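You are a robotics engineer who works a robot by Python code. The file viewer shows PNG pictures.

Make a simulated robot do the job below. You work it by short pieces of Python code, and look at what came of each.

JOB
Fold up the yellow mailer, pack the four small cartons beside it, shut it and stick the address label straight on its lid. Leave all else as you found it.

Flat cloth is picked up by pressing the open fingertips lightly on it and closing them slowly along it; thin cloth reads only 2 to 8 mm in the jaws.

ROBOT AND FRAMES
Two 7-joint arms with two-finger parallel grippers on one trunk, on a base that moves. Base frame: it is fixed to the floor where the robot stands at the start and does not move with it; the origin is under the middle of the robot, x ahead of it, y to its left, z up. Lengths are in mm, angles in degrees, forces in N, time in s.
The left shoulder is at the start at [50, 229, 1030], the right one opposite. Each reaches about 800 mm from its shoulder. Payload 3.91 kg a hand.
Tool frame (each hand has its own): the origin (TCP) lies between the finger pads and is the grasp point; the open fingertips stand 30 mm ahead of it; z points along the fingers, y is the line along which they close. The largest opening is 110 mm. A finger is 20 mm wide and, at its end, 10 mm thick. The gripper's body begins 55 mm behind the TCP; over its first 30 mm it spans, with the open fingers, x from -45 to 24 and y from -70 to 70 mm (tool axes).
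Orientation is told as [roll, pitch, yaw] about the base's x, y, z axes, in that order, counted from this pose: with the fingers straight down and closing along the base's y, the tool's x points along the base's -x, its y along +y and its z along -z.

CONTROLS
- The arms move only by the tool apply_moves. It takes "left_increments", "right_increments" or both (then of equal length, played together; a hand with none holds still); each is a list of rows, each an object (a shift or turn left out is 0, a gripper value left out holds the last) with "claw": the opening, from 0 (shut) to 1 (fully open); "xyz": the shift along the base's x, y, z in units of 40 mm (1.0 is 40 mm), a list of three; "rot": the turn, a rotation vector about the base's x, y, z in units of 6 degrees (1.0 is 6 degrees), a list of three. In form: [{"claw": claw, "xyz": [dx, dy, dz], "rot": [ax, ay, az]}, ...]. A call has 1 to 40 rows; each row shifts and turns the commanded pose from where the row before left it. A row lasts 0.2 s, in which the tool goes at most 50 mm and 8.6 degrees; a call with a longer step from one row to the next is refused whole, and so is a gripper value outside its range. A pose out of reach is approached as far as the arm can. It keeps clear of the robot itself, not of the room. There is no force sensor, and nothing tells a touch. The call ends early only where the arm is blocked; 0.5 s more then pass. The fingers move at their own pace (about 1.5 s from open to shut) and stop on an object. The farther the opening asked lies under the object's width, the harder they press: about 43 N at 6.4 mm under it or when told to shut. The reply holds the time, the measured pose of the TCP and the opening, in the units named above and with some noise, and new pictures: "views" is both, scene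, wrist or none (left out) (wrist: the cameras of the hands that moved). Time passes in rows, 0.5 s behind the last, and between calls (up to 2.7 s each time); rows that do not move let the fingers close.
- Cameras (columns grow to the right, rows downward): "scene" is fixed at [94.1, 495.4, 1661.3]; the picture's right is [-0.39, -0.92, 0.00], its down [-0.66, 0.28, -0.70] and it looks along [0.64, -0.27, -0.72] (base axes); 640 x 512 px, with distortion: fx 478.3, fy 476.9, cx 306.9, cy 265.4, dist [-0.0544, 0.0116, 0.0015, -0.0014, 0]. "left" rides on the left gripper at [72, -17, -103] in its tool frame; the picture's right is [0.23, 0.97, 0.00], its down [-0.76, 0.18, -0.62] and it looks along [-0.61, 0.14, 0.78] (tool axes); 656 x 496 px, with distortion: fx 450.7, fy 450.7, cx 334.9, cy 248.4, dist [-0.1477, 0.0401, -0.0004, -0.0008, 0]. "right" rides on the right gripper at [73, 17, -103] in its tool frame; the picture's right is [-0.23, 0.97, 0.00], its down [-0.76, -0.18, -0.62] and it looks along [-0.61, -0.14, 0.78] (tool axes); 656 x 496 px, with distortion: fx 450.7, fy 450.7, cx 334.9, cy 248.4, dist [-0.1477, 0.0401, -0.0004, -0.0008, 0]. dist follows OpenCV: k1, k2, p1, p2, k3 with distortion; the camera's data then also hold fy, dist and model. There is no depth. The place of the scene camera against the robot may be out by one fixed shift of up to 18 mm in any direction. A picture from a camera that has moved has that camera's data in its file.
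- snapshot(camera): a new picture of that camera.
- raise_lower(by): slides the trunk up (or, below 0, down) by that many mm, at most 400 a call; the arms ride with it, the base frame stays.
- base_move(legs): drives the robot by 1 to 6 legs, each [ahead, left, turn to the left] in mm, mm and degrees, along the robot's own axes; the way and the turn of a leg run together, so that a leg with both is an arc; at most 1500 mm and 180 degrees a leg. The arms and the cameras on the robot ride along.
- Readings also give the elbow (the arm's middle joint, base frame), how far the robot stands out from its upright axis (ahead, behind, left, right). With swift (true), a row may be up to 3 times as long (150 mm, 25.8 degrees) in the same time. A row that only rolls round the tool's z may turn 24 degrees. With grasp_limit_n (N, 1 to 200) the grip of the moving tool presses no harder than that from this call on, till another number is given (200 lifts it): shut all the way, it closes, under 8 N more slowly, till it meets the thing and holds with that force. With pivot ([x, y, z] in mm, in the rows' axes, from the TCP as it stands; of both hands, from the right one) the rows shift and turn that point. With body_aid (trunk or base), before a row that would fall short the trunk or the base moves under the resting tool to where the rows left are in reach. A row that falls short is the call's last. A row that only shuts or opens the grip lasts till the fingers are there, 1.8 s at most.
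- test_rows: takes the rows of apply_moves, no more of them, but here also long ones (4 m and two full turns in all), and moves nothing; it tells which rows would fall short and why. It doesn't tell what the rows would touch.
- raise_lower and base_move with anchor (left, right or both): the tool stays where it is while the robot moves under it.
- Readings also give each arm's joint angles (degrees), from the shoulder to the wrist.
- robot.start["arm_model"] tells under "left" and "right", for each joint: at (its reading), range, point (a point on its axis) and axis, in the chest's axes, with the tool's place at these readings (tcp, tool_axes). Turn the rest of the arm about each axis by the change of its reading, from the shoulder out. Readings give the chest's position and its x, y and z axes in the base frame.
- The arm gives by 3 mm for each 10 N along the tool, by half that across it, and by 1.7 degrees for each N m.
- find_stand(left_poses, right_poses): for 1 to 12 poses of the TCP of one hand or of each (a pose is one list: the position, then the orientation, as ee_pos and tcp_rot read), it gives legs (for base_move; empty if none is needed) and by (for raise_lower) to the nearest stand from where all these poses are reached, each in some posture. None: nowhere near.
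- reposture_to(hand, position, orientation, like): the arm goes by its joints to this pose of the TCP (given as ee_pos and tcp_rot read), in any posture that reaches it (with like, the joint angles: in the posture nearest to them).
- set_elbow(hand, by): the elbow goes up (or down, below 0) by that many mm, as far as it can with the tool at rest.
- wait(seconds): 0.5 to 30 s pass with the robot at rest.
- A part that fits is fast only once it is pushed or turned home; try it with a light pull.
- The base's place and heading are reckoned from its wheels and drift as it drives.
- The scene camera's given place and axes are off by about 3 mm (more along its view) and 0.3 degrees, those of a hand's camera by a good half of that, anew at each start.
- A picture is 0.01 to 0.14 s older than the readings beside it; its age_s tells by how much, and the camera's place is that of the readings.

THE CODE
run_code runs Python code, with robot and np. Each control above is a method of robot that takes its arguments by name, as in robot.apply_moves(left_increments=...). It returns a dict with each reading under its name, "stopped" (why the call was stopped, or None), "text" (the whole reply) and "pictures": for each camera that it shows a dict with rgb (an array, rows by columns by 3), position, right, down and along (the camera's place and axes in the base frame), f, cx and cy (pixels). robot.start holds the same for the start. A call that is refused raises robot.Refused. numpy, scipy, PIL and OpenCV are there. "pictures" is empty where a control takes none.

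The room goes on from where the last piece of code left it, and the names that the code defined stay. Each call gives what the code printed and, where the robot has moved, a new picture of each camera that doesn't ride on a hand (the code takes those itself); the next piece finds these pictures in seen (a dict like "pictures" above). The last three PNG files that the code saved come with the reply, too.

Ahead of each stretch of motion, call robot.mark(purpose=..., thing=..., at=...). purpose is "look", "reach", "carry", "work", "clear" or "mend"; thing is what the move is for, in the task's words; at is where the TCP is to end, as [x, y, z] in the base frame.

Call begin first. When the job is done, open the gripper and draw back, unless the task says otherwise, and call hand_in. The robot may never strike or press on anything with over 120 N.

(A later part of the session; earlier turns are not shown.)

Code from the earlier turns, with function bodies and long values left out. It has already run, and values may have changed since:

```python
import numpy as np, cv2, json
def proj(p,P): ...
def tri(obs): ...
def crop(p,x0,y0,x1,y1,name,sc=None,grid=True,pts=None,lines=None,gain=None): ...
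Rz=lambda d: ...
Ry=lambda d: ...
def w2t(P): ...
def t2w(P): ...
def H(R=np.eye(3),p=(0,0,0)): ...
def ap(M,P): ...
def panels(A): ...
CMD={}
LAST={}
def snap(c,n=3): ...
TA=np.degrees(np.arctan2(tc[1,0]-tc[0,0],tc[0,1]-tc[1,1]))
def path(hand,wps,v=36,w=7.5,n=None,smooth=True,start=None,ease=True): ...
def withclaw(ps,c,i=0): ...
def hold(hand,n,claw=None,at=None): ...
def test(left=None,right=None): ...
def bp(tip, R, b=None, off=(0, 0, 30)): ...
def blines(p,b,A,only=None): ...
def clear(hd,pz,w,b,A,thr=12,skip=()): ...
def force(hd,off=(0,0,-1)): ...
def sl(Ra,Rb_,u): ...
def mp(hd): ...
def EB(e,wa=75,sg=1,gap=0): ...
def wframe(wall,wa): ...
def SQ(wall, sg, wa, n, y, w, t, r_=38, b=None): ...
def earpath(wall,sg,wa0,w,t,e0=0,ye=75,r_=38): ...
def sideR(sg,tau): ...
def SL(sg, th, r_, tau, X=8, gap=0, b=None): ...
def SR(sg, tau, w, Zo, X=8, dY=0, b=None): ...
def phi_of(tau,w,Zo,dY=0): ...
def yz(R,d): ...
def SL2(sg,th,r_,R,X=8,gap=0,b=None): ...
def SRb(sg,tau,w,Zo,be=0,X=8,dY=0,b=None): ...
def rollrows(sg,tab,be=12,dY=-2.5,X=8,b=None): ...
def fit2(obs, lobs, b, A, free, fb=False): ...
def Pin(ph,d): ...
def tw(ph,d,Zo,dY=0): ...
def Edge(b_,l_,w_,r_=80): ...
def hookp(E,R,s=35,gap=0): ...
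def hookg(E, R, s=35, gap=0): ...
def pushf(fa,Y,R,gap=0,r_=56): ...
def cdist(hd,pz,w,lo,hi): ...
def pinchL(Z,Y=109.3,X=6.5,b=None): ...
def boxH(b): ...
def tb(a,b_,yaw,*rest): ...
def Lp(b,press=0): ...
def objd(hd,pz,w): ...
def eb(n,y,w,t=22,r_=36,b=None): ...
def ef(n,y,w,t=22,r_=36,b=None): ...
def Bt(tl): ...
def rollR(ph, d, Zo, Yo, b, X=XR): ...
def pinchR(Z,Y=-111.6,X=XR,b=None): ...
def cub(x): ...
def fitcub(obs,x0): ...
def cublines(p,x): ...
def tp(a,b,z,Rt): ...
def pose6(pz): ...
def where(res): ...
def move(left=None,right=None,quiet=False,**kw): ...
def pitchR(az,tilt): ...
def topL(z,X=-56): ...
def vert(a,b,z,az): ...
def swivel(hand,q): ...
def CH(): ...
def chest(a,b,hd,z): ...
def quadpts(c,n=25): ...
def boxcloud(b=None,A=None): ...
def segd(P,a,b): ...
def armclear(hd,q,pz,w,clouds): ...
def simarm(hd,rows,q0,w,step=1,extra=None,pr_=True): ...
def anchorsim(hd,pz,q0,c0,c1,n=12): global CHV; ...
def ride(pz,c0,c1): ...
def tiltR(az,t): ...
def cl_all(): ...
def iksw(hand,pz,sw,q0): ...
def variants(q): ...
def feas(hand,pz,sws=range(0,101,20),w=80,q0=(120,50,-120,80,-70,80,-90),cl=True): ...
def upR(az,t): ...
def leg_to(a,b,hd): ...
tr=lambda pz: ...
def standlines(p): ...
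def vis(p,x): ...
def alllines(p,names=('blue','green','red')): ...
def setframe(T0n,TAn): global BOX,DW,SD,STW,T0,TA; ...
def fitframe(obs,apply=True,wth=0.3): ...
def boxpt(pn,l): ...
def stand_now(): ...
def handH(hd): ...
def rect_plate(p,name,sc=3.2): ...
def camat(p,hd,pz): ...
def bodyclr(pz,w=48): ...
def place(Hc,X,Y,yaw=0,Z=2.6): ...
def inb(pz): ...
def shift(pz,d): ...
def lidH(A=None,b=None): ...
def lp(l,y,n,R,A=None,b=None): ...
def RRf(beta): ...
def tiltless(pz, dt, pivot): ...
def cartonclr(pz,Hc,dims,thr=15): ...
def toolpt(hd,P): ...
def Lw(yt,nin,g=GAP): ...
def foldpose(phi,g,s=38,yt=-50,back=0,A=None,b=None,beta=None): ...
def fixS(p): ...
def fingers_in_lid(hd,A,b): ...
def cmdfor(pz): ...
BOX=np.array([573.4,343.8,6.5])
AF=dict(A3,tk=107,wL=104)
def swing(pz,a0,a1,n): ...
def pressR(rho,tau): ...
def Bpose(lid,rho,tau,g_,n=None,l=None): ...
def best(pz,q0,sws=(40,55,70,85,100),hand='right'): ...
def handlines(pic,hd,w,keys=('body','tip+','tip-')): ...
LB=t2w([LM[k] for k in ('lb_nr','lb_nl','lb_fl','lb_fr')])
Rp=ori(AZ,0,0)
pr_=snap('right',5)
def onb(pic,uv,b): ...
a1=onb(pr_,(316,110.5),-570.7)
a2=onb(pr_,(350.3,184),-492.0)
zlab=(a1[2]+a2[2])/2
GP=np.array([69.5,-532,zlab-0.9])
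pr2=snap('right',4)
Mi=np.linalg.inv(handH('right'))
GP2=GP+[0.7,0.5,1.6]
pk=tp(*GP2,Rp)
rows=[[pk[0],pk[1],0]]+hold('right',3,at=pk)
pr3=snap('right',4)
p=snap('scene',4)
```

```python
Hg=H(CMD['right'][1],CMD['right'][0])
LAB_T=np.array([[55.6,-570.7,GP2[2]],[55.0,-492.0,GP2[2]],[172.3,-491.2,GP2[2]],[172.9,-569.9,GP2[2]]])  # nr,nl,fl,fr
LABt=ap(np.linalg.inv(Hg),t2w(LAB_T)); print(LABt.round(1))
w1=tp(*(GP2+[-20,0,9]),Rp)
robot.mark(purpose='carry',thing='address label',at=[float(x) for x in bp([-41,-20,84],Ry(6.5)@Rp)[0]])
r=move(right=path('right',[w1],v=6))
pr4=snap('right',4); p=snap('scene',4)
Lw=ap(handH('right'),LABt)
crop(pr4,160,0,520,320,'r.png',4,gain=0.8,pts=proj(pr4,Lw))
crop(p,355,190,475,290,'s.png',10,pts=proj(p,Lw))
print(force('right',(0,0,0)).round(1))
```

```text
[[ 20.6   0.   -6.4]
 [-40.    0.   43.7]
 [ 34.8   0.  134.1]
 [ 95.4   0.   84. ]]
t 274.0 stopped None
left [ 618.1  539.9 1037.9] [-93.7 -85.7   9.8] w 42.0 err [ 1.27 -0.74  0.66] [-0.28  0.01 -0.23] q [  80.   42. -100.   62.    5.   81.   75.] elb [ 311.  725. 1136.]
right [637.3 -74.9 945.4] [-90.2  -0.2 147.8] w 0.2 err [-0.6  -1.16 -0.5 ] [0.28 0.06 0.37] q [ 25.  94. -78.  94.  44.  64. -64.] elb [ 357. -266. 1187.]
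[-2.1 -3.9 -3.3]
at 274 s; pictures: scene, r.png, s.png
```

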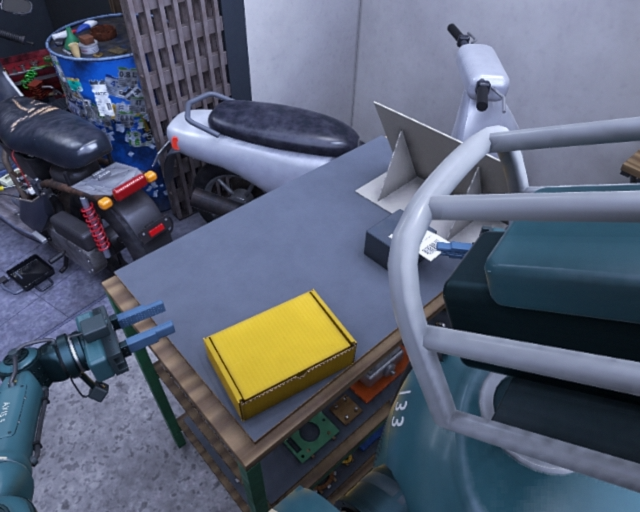

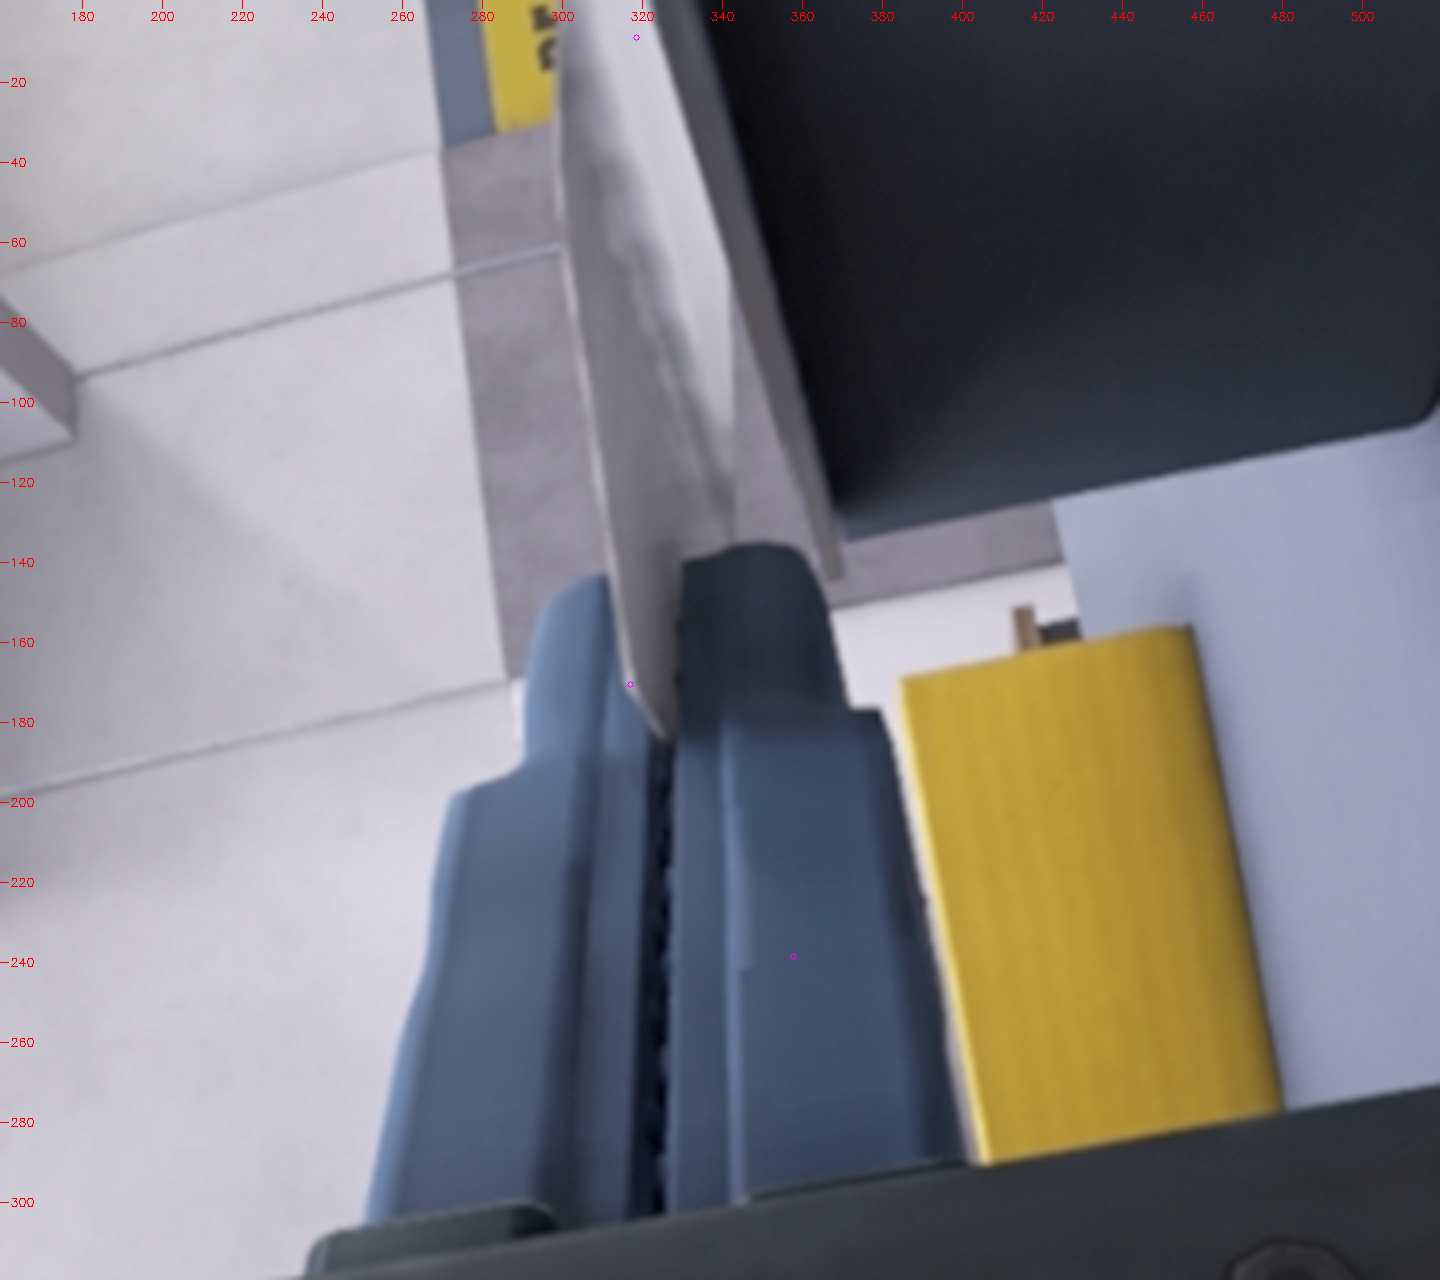

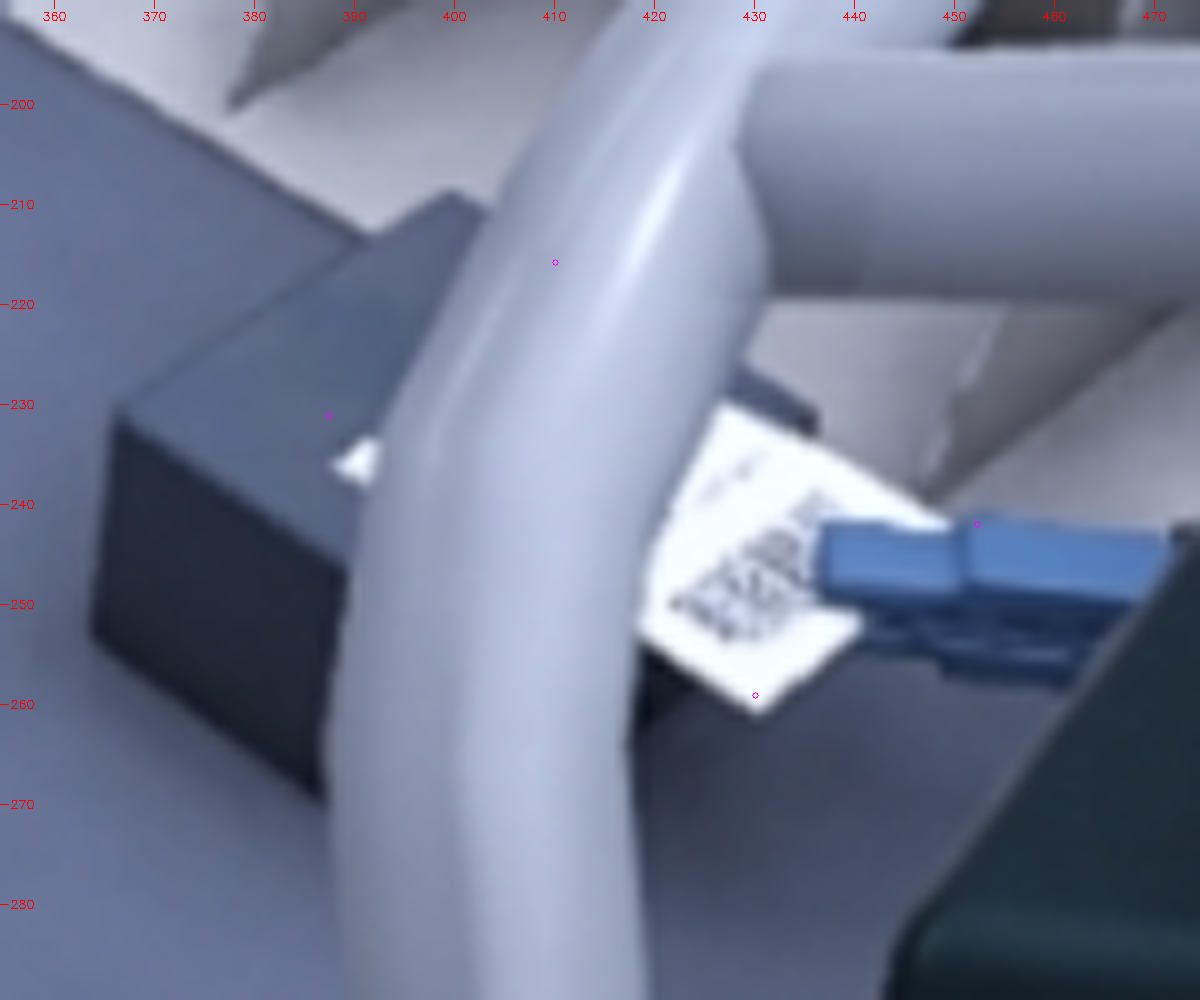

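```python
r=robot.raise_lower(by=65); print(r['text']); LAST.update(r)
for h in ('left','right'): CMD[h][0]=CMD[h][0]+np.array([0,0,65.])
print([ (np.array(r[h+'_ee_pos'])-CMD[h][0]).round(1) for h in ('left','right')])
pr5=snap('right',4); p=snap('scene',4)
Lw=ap(handH('right'),LABt)
crop(pr5,160,0,656,320,'r.png',3,gain=0.8,pts=proj(pr5,Lw))
crop(p,340,170,480,290,'s.png',9,pts=proj(p,Lw))
```

```text
t: 275.3
left_ee_pos: [617.1, 539.8, 1101.6]
left_tcp_rot: [-93.7, -85.7, 9.8]
left_width: 42.0
left_joint angles: [79.8, 42.4, -100.9, 61.4, 5.1, 81.5, 74.9]
left_elbow: [310.7, 723.1, 1200.5]
right_ee_pos: [637.0, -75.3, 1008.6]
right_tcp_rot: [-90.2, -0.1, 147.8]
right_width: 0.2
right_joint angles: [31.5, 94.0, -84.7, 94.1, 42.9, 63.3, -63.7]
right_elbow: [357.8, -266.1, 1247.5]
trunk travel left (down, up): [-466.0, 37.0]
robot x, y, heading: [156.0, 236.4, 16.6]
stands out: [611.0, 295.0, 487.0, 616.0]
chest position: [156.9, 236.3, 1247.0]
chest axes: [[0.9591, 0.2831, -0.0002], [-0.2831, 0.9591, 0.0], [0.0002, 0.0, 1.0]]
[array([ 0.3, -0.8, -0.6]), array([-0.9, -1.6, -2.3])]
at 275 s; pictures: scene, r.png, s.png
```

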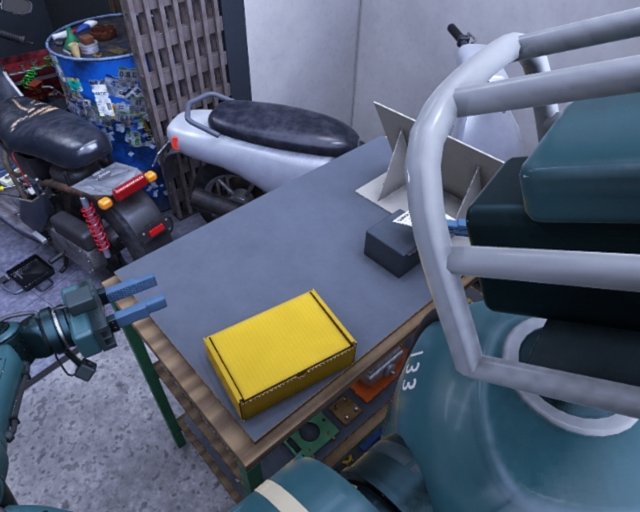

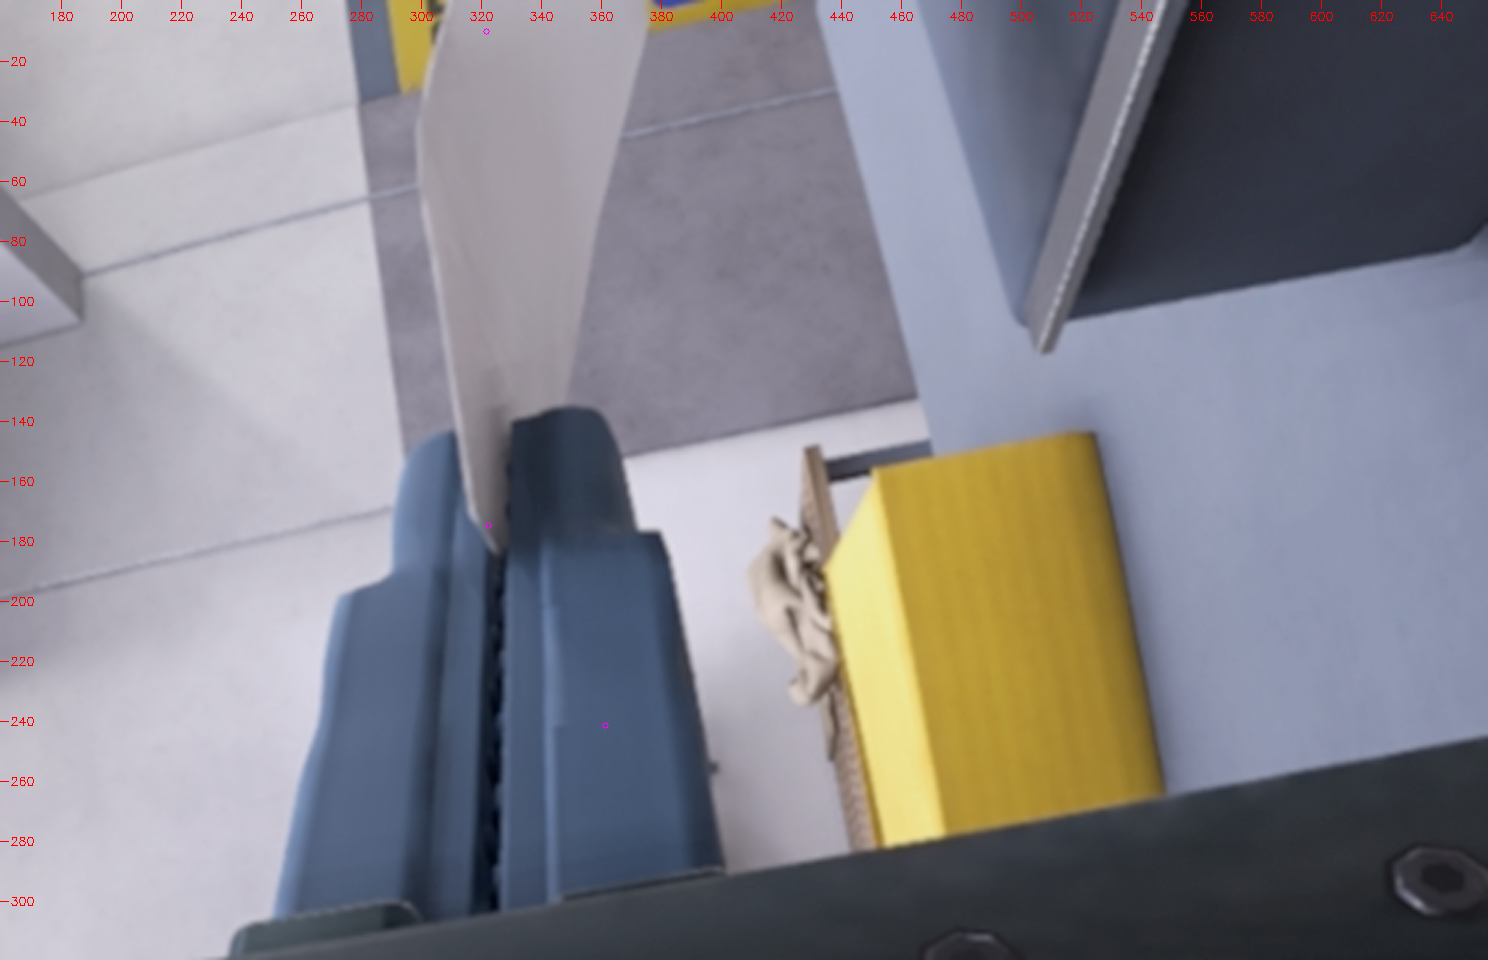

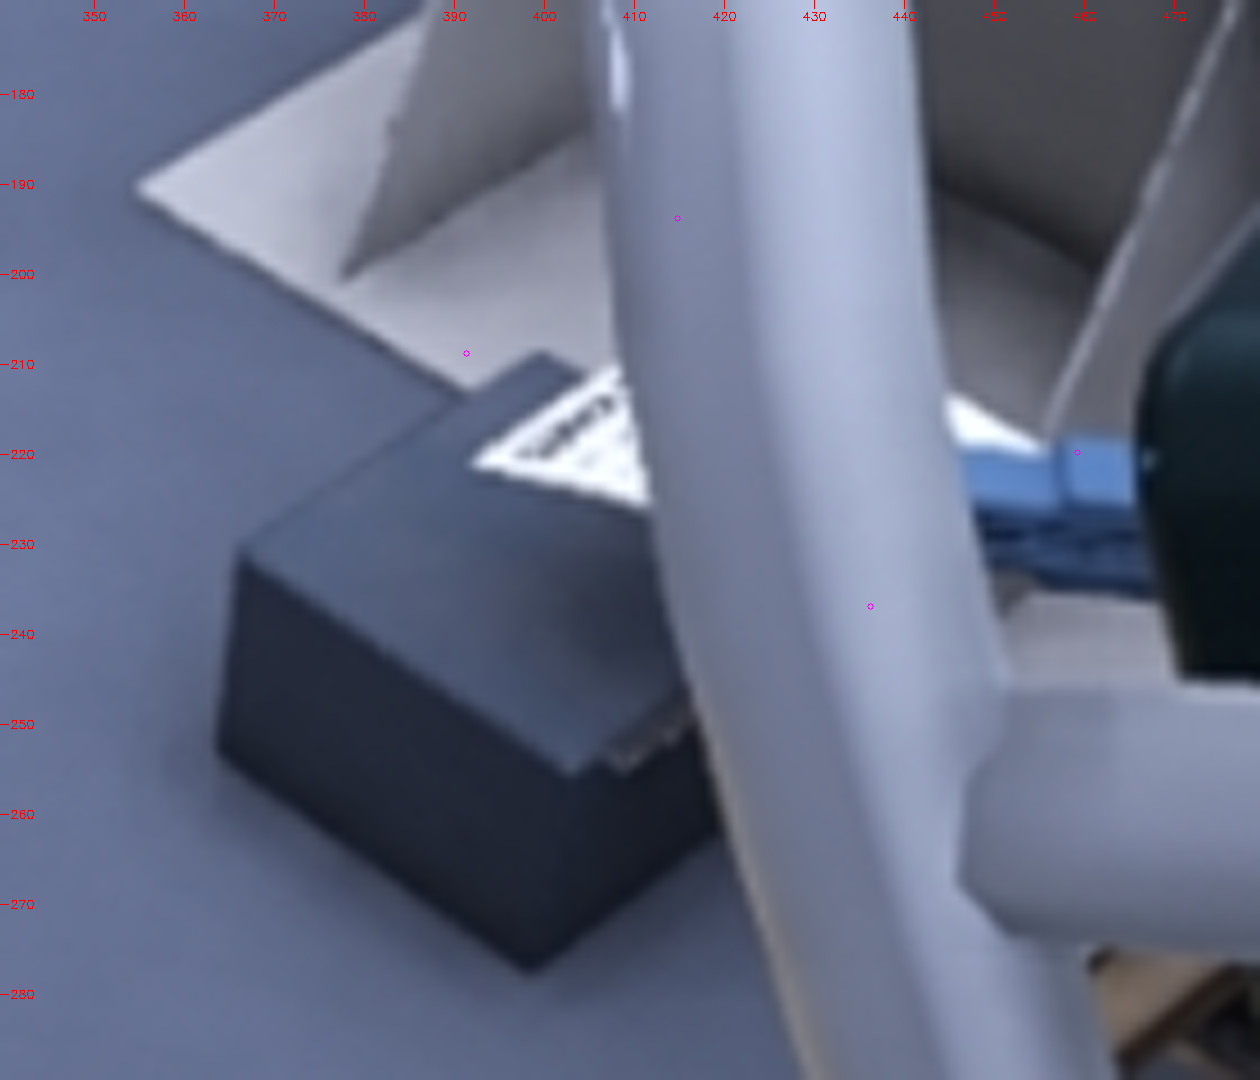

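```python
pr5=snap('right',5); p=snap('scene',5)
Mh=handH('right'); Lw=ap(Mh,LABt); print(w2t(Lw).round(1), 'tip', w2t(ap(Mh,[0,0,30])).round(1))
print('far-left corner', onb(p,(391.7,221.0),w2t(Lw)[2,1]).round(1))
bR=w2t(Lw)[0,1]; bL=w2t(Lw)[1,1]
for u in [(316,170),(308,112),(303,80),(299,52),(299,40),(303,22),(308,3)]: print('R edge',onb(pr5,u,bR).round(1))
for u in [(348,135),(355,95),(362,60),(376,5)]: print('L edge',onb(pr5,u,bL).round(1))
for k in ('tk','wL','wR'):
    M,P=panels(dict(AF,lid=93))[k]; Q=ap(M,P); print(k,Q.min(0).round(1),Q.max(0).round(1))
crop(pr5,260,0,420,200,'r.png',6,gain=0.9,pts=proj(pr5,Lw))
qL=np.array(LAST['left_joint angles'],float)
for t in (0,10,20):
    for X in (47,-42):
        pz=bp([X,-20,70],tiltR(-90,t)); print(t,X,best(pz,qL,hand='left',sws=(20,40,60,80)))
```

```text
[[  34.4 -571.9  146.5]
 [  33.3 -493.2  146.8]
 [ 150.6 -491.6  147. ]
 [ 151.7 -570.3  146.7]] tip [  48.8 -532.6  146.7]
far-left corner [ 144.5 -491.6  117. ]
R edge [  35.9 -571.9  147.9]
R edge [  51.9 -571.9  147.7]
R edge [  61.4 -571.9  147.8]
R edge [  70.1 -571.9  147.7]
R edge [  73.9 -571.9  147.3]
R edge [  79.4 -571.9  145.4]
R edge [  85.3 -571.9  143.2]
L edge [  81.  -493.2  144.9]
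L edge [  99.5 -493.2  138.7]
L edge [ 116.4 -493.2  132.6]
L edge [ 144.6 -493.2  121. ]
tk [ -69.9 -101.     2.3] [-67.7 101.   65.3]
wL [-60.2  90.5   8. ] [ 72.7 105.   70.2]
wR [ -60.2 -106.     6.3] [  72.7 -105.    70.2]
0 47 [(21, 60, [98, -2, -121, 74, 108, -63, -31]), (20, 80, [87, 3, -104, 74, -89, 75, 151])]
0 -42 [(10, 40, [114, -6, -134, 97, -63, 45, 162]), (4, 60, [102, 4, -121, 97, -80, 59, 168])]
10 47 [(25, 60, [99, 4, -121, 78, 113, -54, -36]), (24, 80, [87, 9, -104, 78, -84, 66, 148])]
10 -42 [(24, 60, [103, 10, -123, 101, 101, -48, -16]), (10, 40, [115, 0, -137, 101, 120, -34, -24])]
20 47 [(30, 80, [86, 15, -105, 81, -78, 58, 142]), (24, 60, [98, 9, -123, 81, -59, 45, 135])]
20 -42 [(22, 60, [102, 15, -125, 104, 104, -38, -23]), (12, 80, [88, 22, -107, 104, -90, 54, 160])]
at 275 s; pictures: r.png
```

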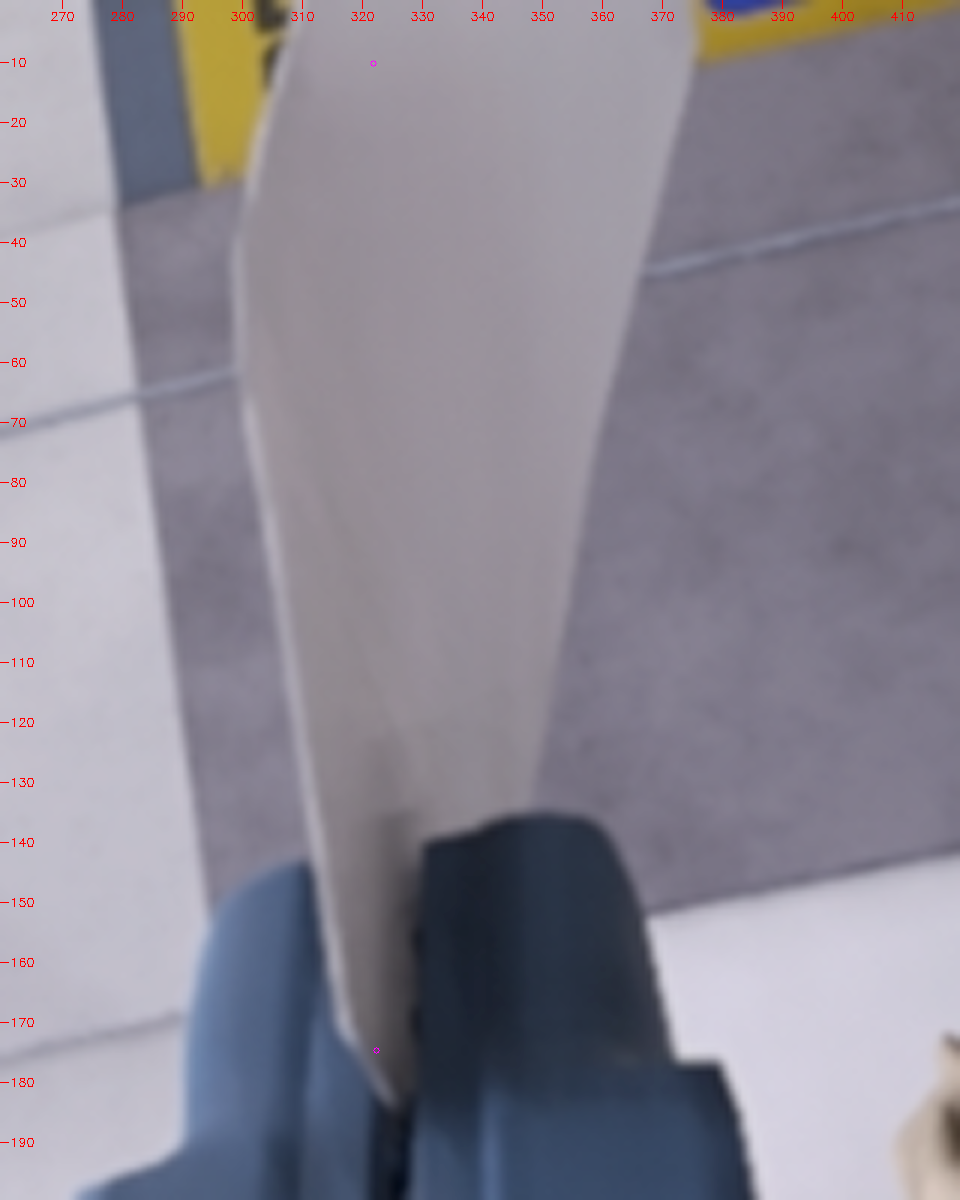

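```python
qR=np.array(LAST['right_joint angles'],float)
YL=-15.; XN=-57.5
# label frame in the tool: origin at the middle of the near edge, x along the label, z up
o_=(LABt[0]+LABt[1])/2; ex=(LABt[2]+LABt[3])/2-o_; ex/=np.linalg.norm(ex); ez=np.array([0,-1.,0]); HL=H(np.c_[ex,np.cross(ez,ex),ez],o_)
def labpose(X,Y,Z,pitch=0,yaw=0):
    M=boxH(BOX)@H(Rz(yaw)@Ry(pitch),[X,Y,Z])@np.linalg.inv(HL); return [M[:3,3],M[:3,:3]]
hov=labpose(XN+4,YL,115); lay=labpose(XN+0.5,YL,82,2)
print(inb(hov).round(1),inb(lay).round(1))
c=CMD['right']
mid=tp(55,-340,138,sl(Rz(-TA)@c[1],Rz(-TA)@hov[1],0.2))
rowsR=path('right',[mid,hov],v=30)
rr=rowsR+path('right',[lay],start=hov,v=12)
test(right=rr); simarm('right',rr,qR,2,step=2)
for az in (-90,-75,-60):
    Rl=tiltR(az,0); hl=bp([42,YL,140],Rl); m1=bp([42,95,185],sl(boxH(BOX)[:3,:3].T@CMD['left'][1],Rl,0.55))
    rowsL=path('left',[m1,hl]); ll=rowsL+path('left',[bp([42,YL,70],Rl),bp([0,YL,75],Rl),bp([-40,YL,67],Rl)],start=hl)
    print('az',az); test(left=ll); simarm('left',ll,qL,2,step=4)
```

```text
[-38.6 -15.3 115. ] [-42.1 -15.3  81.5]
19 rows: every row is in reach
0 [  51. -516.  148.] [ 32.  94. -85.  98.  44.  61. -67.] 0.0 sw 45 d 431 {'stand': (39, 'cam'), 'disp': (57, 'body'), 'box': (265, 'tip+')}
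2 [  53. -460.  146.] [ 32.  93. -85. 108.  51.  53. -77.] 0.0 sw 48 d 392 {'stand': (83, 'cam'), 'disp': (55, 'body'), 'box': (211, 'tip+')}
4 [  55. -403.  143.] [ 32.  90. -85. 116.  59.  46. -90.] 0.0 sw 53 d 359 {'stand': (116, 'cam'), 'disp': (48, 'cam'), 'box': (157, 'tip+')}
6 [  55. -347.  139.] [  31.   84.  -85.  122.   71.   42. -106.] 0.0 sw 60 d 332 {'stand': (144, 'cam'), 'disp': (46, 'cam'), 'box': (106, 'tip+')}
8 [  55. -291.  134.] [  29.   75.  -84.  126.   87.   40. -128.] 0.0 sw 71 d 312 {'stand': (187, 'cam'), 'disp': (54, 'cam'), 'box': (63, 'tip+')}
10 [  54. -236.  128.] [  28.   64.  -85.  128.  101.   44. -149.] 0.0 sw 88 d 304 {'stand': (180, 'elb'), 'disp': (96, 'cam'), 'box': (34, 'body')}
12 [  52. -181.  121.] [  26.   52.  -86.  127.  110.   49. -164.] 0.0 sw 108 d 310 {'stand': (176, 'elb'), 'disp': (148, 'cam'), 'box': (6, 'body')}
14 [  50. -141.  115.] [  30.   43.  -91.  124.  114.   57. -170.] 0.0 sw 117 d 322 {'stand': (176, 'elb'), 'disp': (182, 'elb'), 'box': (9, 'body')}
16 [  48. -140.   98.] [  29.   42.  -92.  121.  112.   57. -167.] 0.0 sw 117 d 334 {'stand': (181, 'elb'), 'disp': (182, 'elb'), 'box': (11, 'fin+')}
18 [  47. -140.   81.] [  28.   42.  -92.  119.  111.   57. -165.] 0.0 sw 118 d 344 {'stand': (186, 'elb'), 'disp': (183, 'elb'), 'box': (-4, 'fin+')}
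min {'stand': (39, 'cam', 0), 'disp': (46, 'cam', 6), 'box': (-4, 'fin+', 18)} maxerr 0.0
az -90
20 rows: every row is in reach
0 [182.  10. 236.] [  82.   44. -102.   64.    2.   79.   76.] 0.0 sw -77 d 538 {'stand': (674, 'tip+'), 'disp': (500, 'tip+'), 'box': (161, 'tip+')}
4 [161. -20. 205.] [  97.   44. -114.   80.  -18.   61.   89.] 0.0 sw -71 d 491 {'stand': (636, 'tip+'), 'disp': (462, 'tip+'), 'box': (127, 'tip+')}
8 [145. -67. 174.] [ 113.   28. -129.   90.  -35.   49.  113.] 0.0 sw -56 d 460 {'stand': (577, 'tip+'), 'disp': (404, 'tip+'), 'box': (97, 'tip+')}
12 [ 131. -145.  143.] [ 120.   -4. -137.   82.  -41.   52.  136.] 0.0 sw -34 d 488 {'stand': (481, 'body'), 'disp': (314, 'body'), 'box': (72, 'tip+')}
16 [ 121. -154.   71.] [ 112.  -11. -142.   79.  -45.   47.  140.] 0.0 sw -31 d 497 {'stand': (445, 'body'), 'disp': (271, 'body'), 'box': (1, 'tip+')}
19 [  49. -140.   67.] [ 121.  -13. -143.   97.  -47.   35.  152.] 0.0 sw -25 d 432 {'stand': (456, 'body'), 'disp': (283, 'body'), 'box': (-3, 'tip+')}
min {'stand': (445, 'body', 16), 'disp': (271, 'body', 16), 'box': (-3, 'tip+', 19)} maxerr 0.0
az -75
20 rows: every row is in reach
0 [182.  10. 236.] [  82.   44. -102.   65.    2.   78.   76.] 0.0 sw -77 d 536 {'stand': (674, 'tip+'), 'disp': (500, 'tip+'), 'box': (161, 'tip+')}
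4 [161. -20. 205.] [  99.   45. -115.   84.  -18.   57.   94.] 0.0 sw -71 d 481 {'stand': (636, 'tip+'), 'disp': (463, 'tip+'), 'box': (126, 'tip+')}
8 [145. -67. 174.] [ 116.   27. -132.   93.  -33.   44.  122.] 0.0 sw -53 d 449 {'stand': (578, 'tip+'), 'disp': (405, 'tip+'), 'box': (97, 'tip+')}
12 [ 131. -145.  143.] [ 122.   -7. -140.   82.  -36.   50.  148.] 0.0 sw -29 d 486 {'stand': (488, 'body'), 'disp': (318, 'tip-'), 'box': (72, 'tip+')}
16 [ 121. -154.   71.] [ 114.  -14. -145.   79.  -39.   45.  152.] 0.0 sw -26 d 497 {'stand': (451, 'body'), 'disp': (277, 'body'), 'box': (1, 'tip+')}
19 [  49. -140.   67.] [ 122.  -15. -145.   97.  -43.   34.  164.] 0.0 sw -22 d 432 {'stand': (463, 'body'), 'disp': (293, 'body'), 'box': (-3, 'tip+')}
min {'stand': (451, 'body', 16), 'disp': (277, 'body', 16), 'box': (-3, 'tip+', 19)} maxerr 0.0
az -60
20 rows: left hand would fall short: row 20 (row 20: joint 3, 7 at its end (1 is at the shoulder); short by 7.0 mm and 0.0 degrees; another posture of the arm reaches the last pose; with body_aid the robot looks for a place from which the rows are in reach)
0 [182.  10. 236.] [  82.   44. -102.   65.    3.   77.   76.] 0.0 sw -77 d 534 {'stand': (674, 'tip+'), 'disp': (500, 'tip+'), 'box': (161, 'tip+')}
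4 [161. -20. 205.] [ 100.   47. -117.   87.  -17.   53.   99.] 0.0 sw -70 d 471 {'stand': (637, 'tip+'), 'disp': (464, 'tip+'), 'box': (126, 'tip+')}
8 [145. -67. 174.] [ 120.   26. -137.   96.  -30.   38.  131.] 0.0 sw -49 d 439 {'stand': (577, 'tip-'), 'disp': (404, 'tip-'), 'box': (96, 'tip+')}
12 [ 131. -145.  143.] [ 125.  -10. -144.   82.  -29.   47.  158.] 0.0 sw -23 d 485 {'stand': (476, 'body'), 'disp': (309, 'body'), 'box': (72, 'tip+')}
16 [ 121. -154.   71.] [ 114.  -14. -145.   79.  -39.   45.  167.] 0.0 sw -26 d 497 {'stand': (438, 'body'), 'disp': (265, 'body'), 'box': (1, 'tip+')}
17 [  91. -148.   75.] [ 118.  -14. -145.   87.  -39.   41.  170.] 2.1 sw -24 d 470 {'stand': (445, 'body'), 'disp': (271, 'body'), 'box': (4, 'tip+')}
18 [  62. -143.   71.] [ 121.  -14. -145.   93.  -37.   38.  170.] 10.2 sw -23 d 449 {'stand': (449, 'body'), 'disp': (278, 'body'), 'box': (0, 'tip+')}
19 [  49. -140.   67.] [ 121.  -14. -145.   95.  -37.   36.  170.] 14.2 sw -23 d 441 {'stand': (450, 'body'), 'disp': (281, 'body'), 'box': (-3, 'tip+')}
min {'stand': (438, 'body', 16), 'disp': (265, 'body', 16), 'box': (-3, 'tip+', 19)} maxerr 14.2
at 275 s; pictures: scene
```

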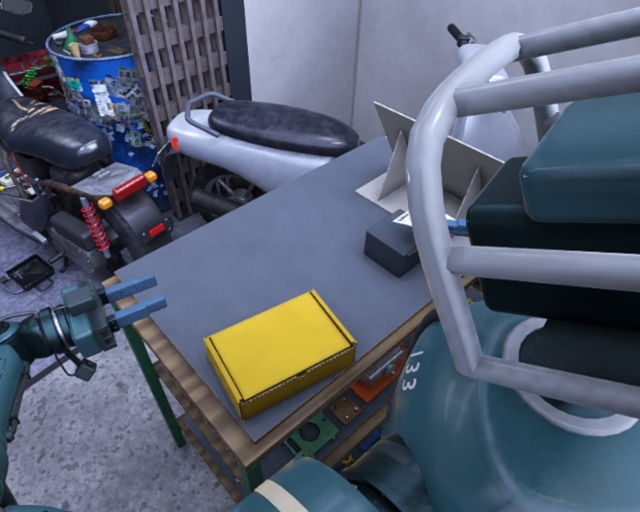

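```python
PIT=8
hov=labpose(-47,YL,130,PIT); lay=labpose(-55.5,YL,87,PIT)
print(inb(hov).round(1),inb(lay).round(1))
c=CMD['right']; Rt=lambda s:sl(Rz(-TA)@c[1],Rz(-TA)@hov[1],s)
mid=tp(46,-340,146,Rt(0.35)); mid2=tp(44,-215,138,Rt(0.8))
rowsR=path('right',[mid,mid2,hov],v=30)
rr=rowsR+path('right',[lay],start=hov,v=12)
test(right=rr); simarm('right',rr,qR,2,step=2)
AF['lid']=93
print(clear('right',lay,2,BOX,AF,8))
RL=tiltR(-100,5); hl=bp([40,YL,150],RL); m1=bp([42,95,190],sl(boxH(BOX)[:3,:3].T@CMD['left'][1],RL,0.55))
rowsL=withclaw(path('left',[m1,hl],n=len(rowsR)),0,2); ll=rowsL+path('left',[bp([40,YL,70],RL),bp([0,YL,75],RL),bp([-40,YL,67],RL)],start=hl)
test(left=ll); simarm('left',ll,qL,2,step=4)
test(left=rowsL,right=rowsR)
```

```text
[-32.2 -15.3 127.9] [-40.7 -15.3  84.9]
20 rows: every row is in reach
0 [  50. -516.  149.] [ 32.  95. -85.  98.  45.  60. -67.] 0.0 sw 45 d 430 {'stand': (40, 'cam'), 'disp': (58, 'body'), 'box': (265, 'tip+')}
2 [  49. -460.  148.] [ 32.  94. -85. 109.  51.  52. -77.] 0.0 sw 48 d 385 {'stand': (85, 'cam'), 'disp': (62, 'body'), 'box': (212, 'tip+')}
4 [  47. -404.  147.] [ 32.  92. -86. 118.  61.  45. -91.] 0.0 sw 52 d 346 {'stand': (125, 'cam'), 'disp': (60, 'cam'), 'box': (161, 'tip+')}
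6 [  46. -348.  146.] [  31.   87.  -86.  126.   76.   40. -109.] 0.0 sw 59 d 313 {'stand': (156, 'cam'), 'disp': (63, 'cam'), 'box': (113, 'tip+')}
8 [  44. -292.  144.] [  31.   79.  -86.  132.   95.   40. -132.] 0.0 sw 70 d 286 {'stand': (200, 'cam'), 'disp': (73, 'cam'), 'box': (74, 'tip+')}
10 [  42. -237.  140.] [  31.   67.  -87.  134.  112.   44. -154.] 0.0 sw 87 d 273 {'stand': (179, 'elb'), 'disp': (110, 'cam'), 'box': (51, 'body')}
12 [  49. -181.  134.] [  32.   54.  -88.  133.  124.   52. -169.] 0.0 sw 106 d 280 {'stand': (160, 'elb'), 'disp': (156, 'cam'), 'box': (19, 'body')}
14 [  56. -142.  128.] [  41.   44.  -98.  129.  129.   62. -170.] 0.0 sw 109 d 296 {'stand': (139, 'elb'), 'disp': (165, 'elb'), 'box': (12, 'body')}
16 [  53. -141.  111.] [  40.   43.  -99.  127.  126.   61. -168.] 0.0 sw 110 d 308 {'stand': (145, 'elb'), 'disp': (165, 'elb'), 'box': (12, 'body')}
18 [  49. -141.   90.] [  38.   42. -100.  123.  122.   61. -165.] 0.0 sw 110 d 324 {'stand': (153, 'elb'), 'disp': (165, 'elb'), 'box': (5, 'fin+')}
19 [  48. -140.   85.] [  37.   42. -100.  123.  121.   61. -164.] 0.0 sw 110 d 328 {'stand': (155, 'elb'), 'disp': (165, 'elb'), 'box': (0, 'fin+')}
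min {'stand': (40, 'cam', 0), 'disp': (58, 'body', 0), 'box': (0, 'fin+', 19)} maxerr 0.0
[(3.7, 'fin+', 'f'), (4.0, 'fin+', 'lid'), (5.5, 'tip+', 'lid'), (5.9, 'fin+', 'tk')]
21 rows: every row is in reach
0 [183.  10. 237.] [  82.   43. -102.   63.    3.   79.   75.] 0.0 sw -77 d 539 {'stand': (674, 'tip+'), 'disp': (500, 'tip+'), 'box': (161, 'tip+')}
4 [163. -17. 211.] [  95.   43. -111.   77.  -15.   66.   84.] 0.0 sw -73 d 503 {'stand': (641, 'tip+'), 'disp': (467, 'tip+'), 'box': (132, 'tip+')}
8 [147. -58. 184.] [ 108.   33. -123.   86.  -32.   55.  101.] 0.0 sw -63 d 472 {'stand': (589, 'tip+'), 'disp': (416, 'tip+'), 'box': (108, 'tip+')}
12 [ 132. -125.  159.] [ 117.    8. -131.   86.  -42.   51.  121.] 0.0 sw -45 d 474 {'stand': (510, 'body'), 'disp': (340, 'tip+'), 'box': (86, 'tip+')}
16 [ 127. -155.  100.] [ 113.   -5. -136.   79.  -46.   50.  128.] 0.0 sw -38 d 494 {'stand': (455, 'body'), 'disp': (281, 'body'), 'box': (29, 'tip+')}
20 [  49. -140.   67.] [ 118.   -7. -141.   99.  -50.   34.  141.] 0.0 sw -31 d 427 {'stand': (457, 'body'), 'disp': (283, 'body'), 'box': (0, 'tip+')}
min {'stand': (444, 'body', 17), 'disp': (270, 'body', 17), 'box': (0, 'tip+', 17)} maxerr 0.0
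15 rows: every row is in reach
at 275 s; pictures: scene
```

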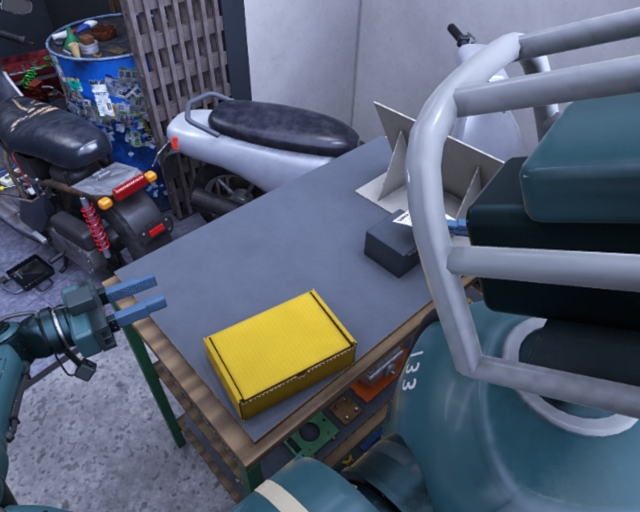

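```python
robot.mark(purpose='carry',thing='address label',at=[float(x) for x in lay[0]])
r=move(left=rowsL,right=rowsR)
p=snap('scene',5); pl_=snap('left',5); pr_=snap('right',4)
Lw=ap(handH('right'),LABt)
crop(p,190,230,400,440,'s.png',6,pts=proj(p,Lw))
crop(pl_,0,0,656,330,'l.png',2,pts=proj(pl_,Lw),lines=blines(pl_,BOX,AF,only=['lid','sR']))
crop(pr_,160,0,656,320,'r.png',2,pts=proj(pr_,Lw))
```

```text
t 278.8 stopped None
left [ 616.1  333.1 1044.3] [  0.   -5.1 -93.4] w 0.0 err [ 1.1  -2.93  2.41] [-0.1   0.01  0.1 ] q [ 117.   -2. -131.   80.  -46.   56.  128.] elb [ 415.  527. 1374.]
right [522.7 303.1 991.6] [-83.9  -5.2 136. ] w 0.2 err [ 0.19 -0.3  -1.54] [0.13 0.02 0.16] q [  37.   44.  -93.  129.  128.   59. -172.] elb [ 462. -126. 1058.]
at 279 s; pictures: scene, s.png, l.png, r.png
```

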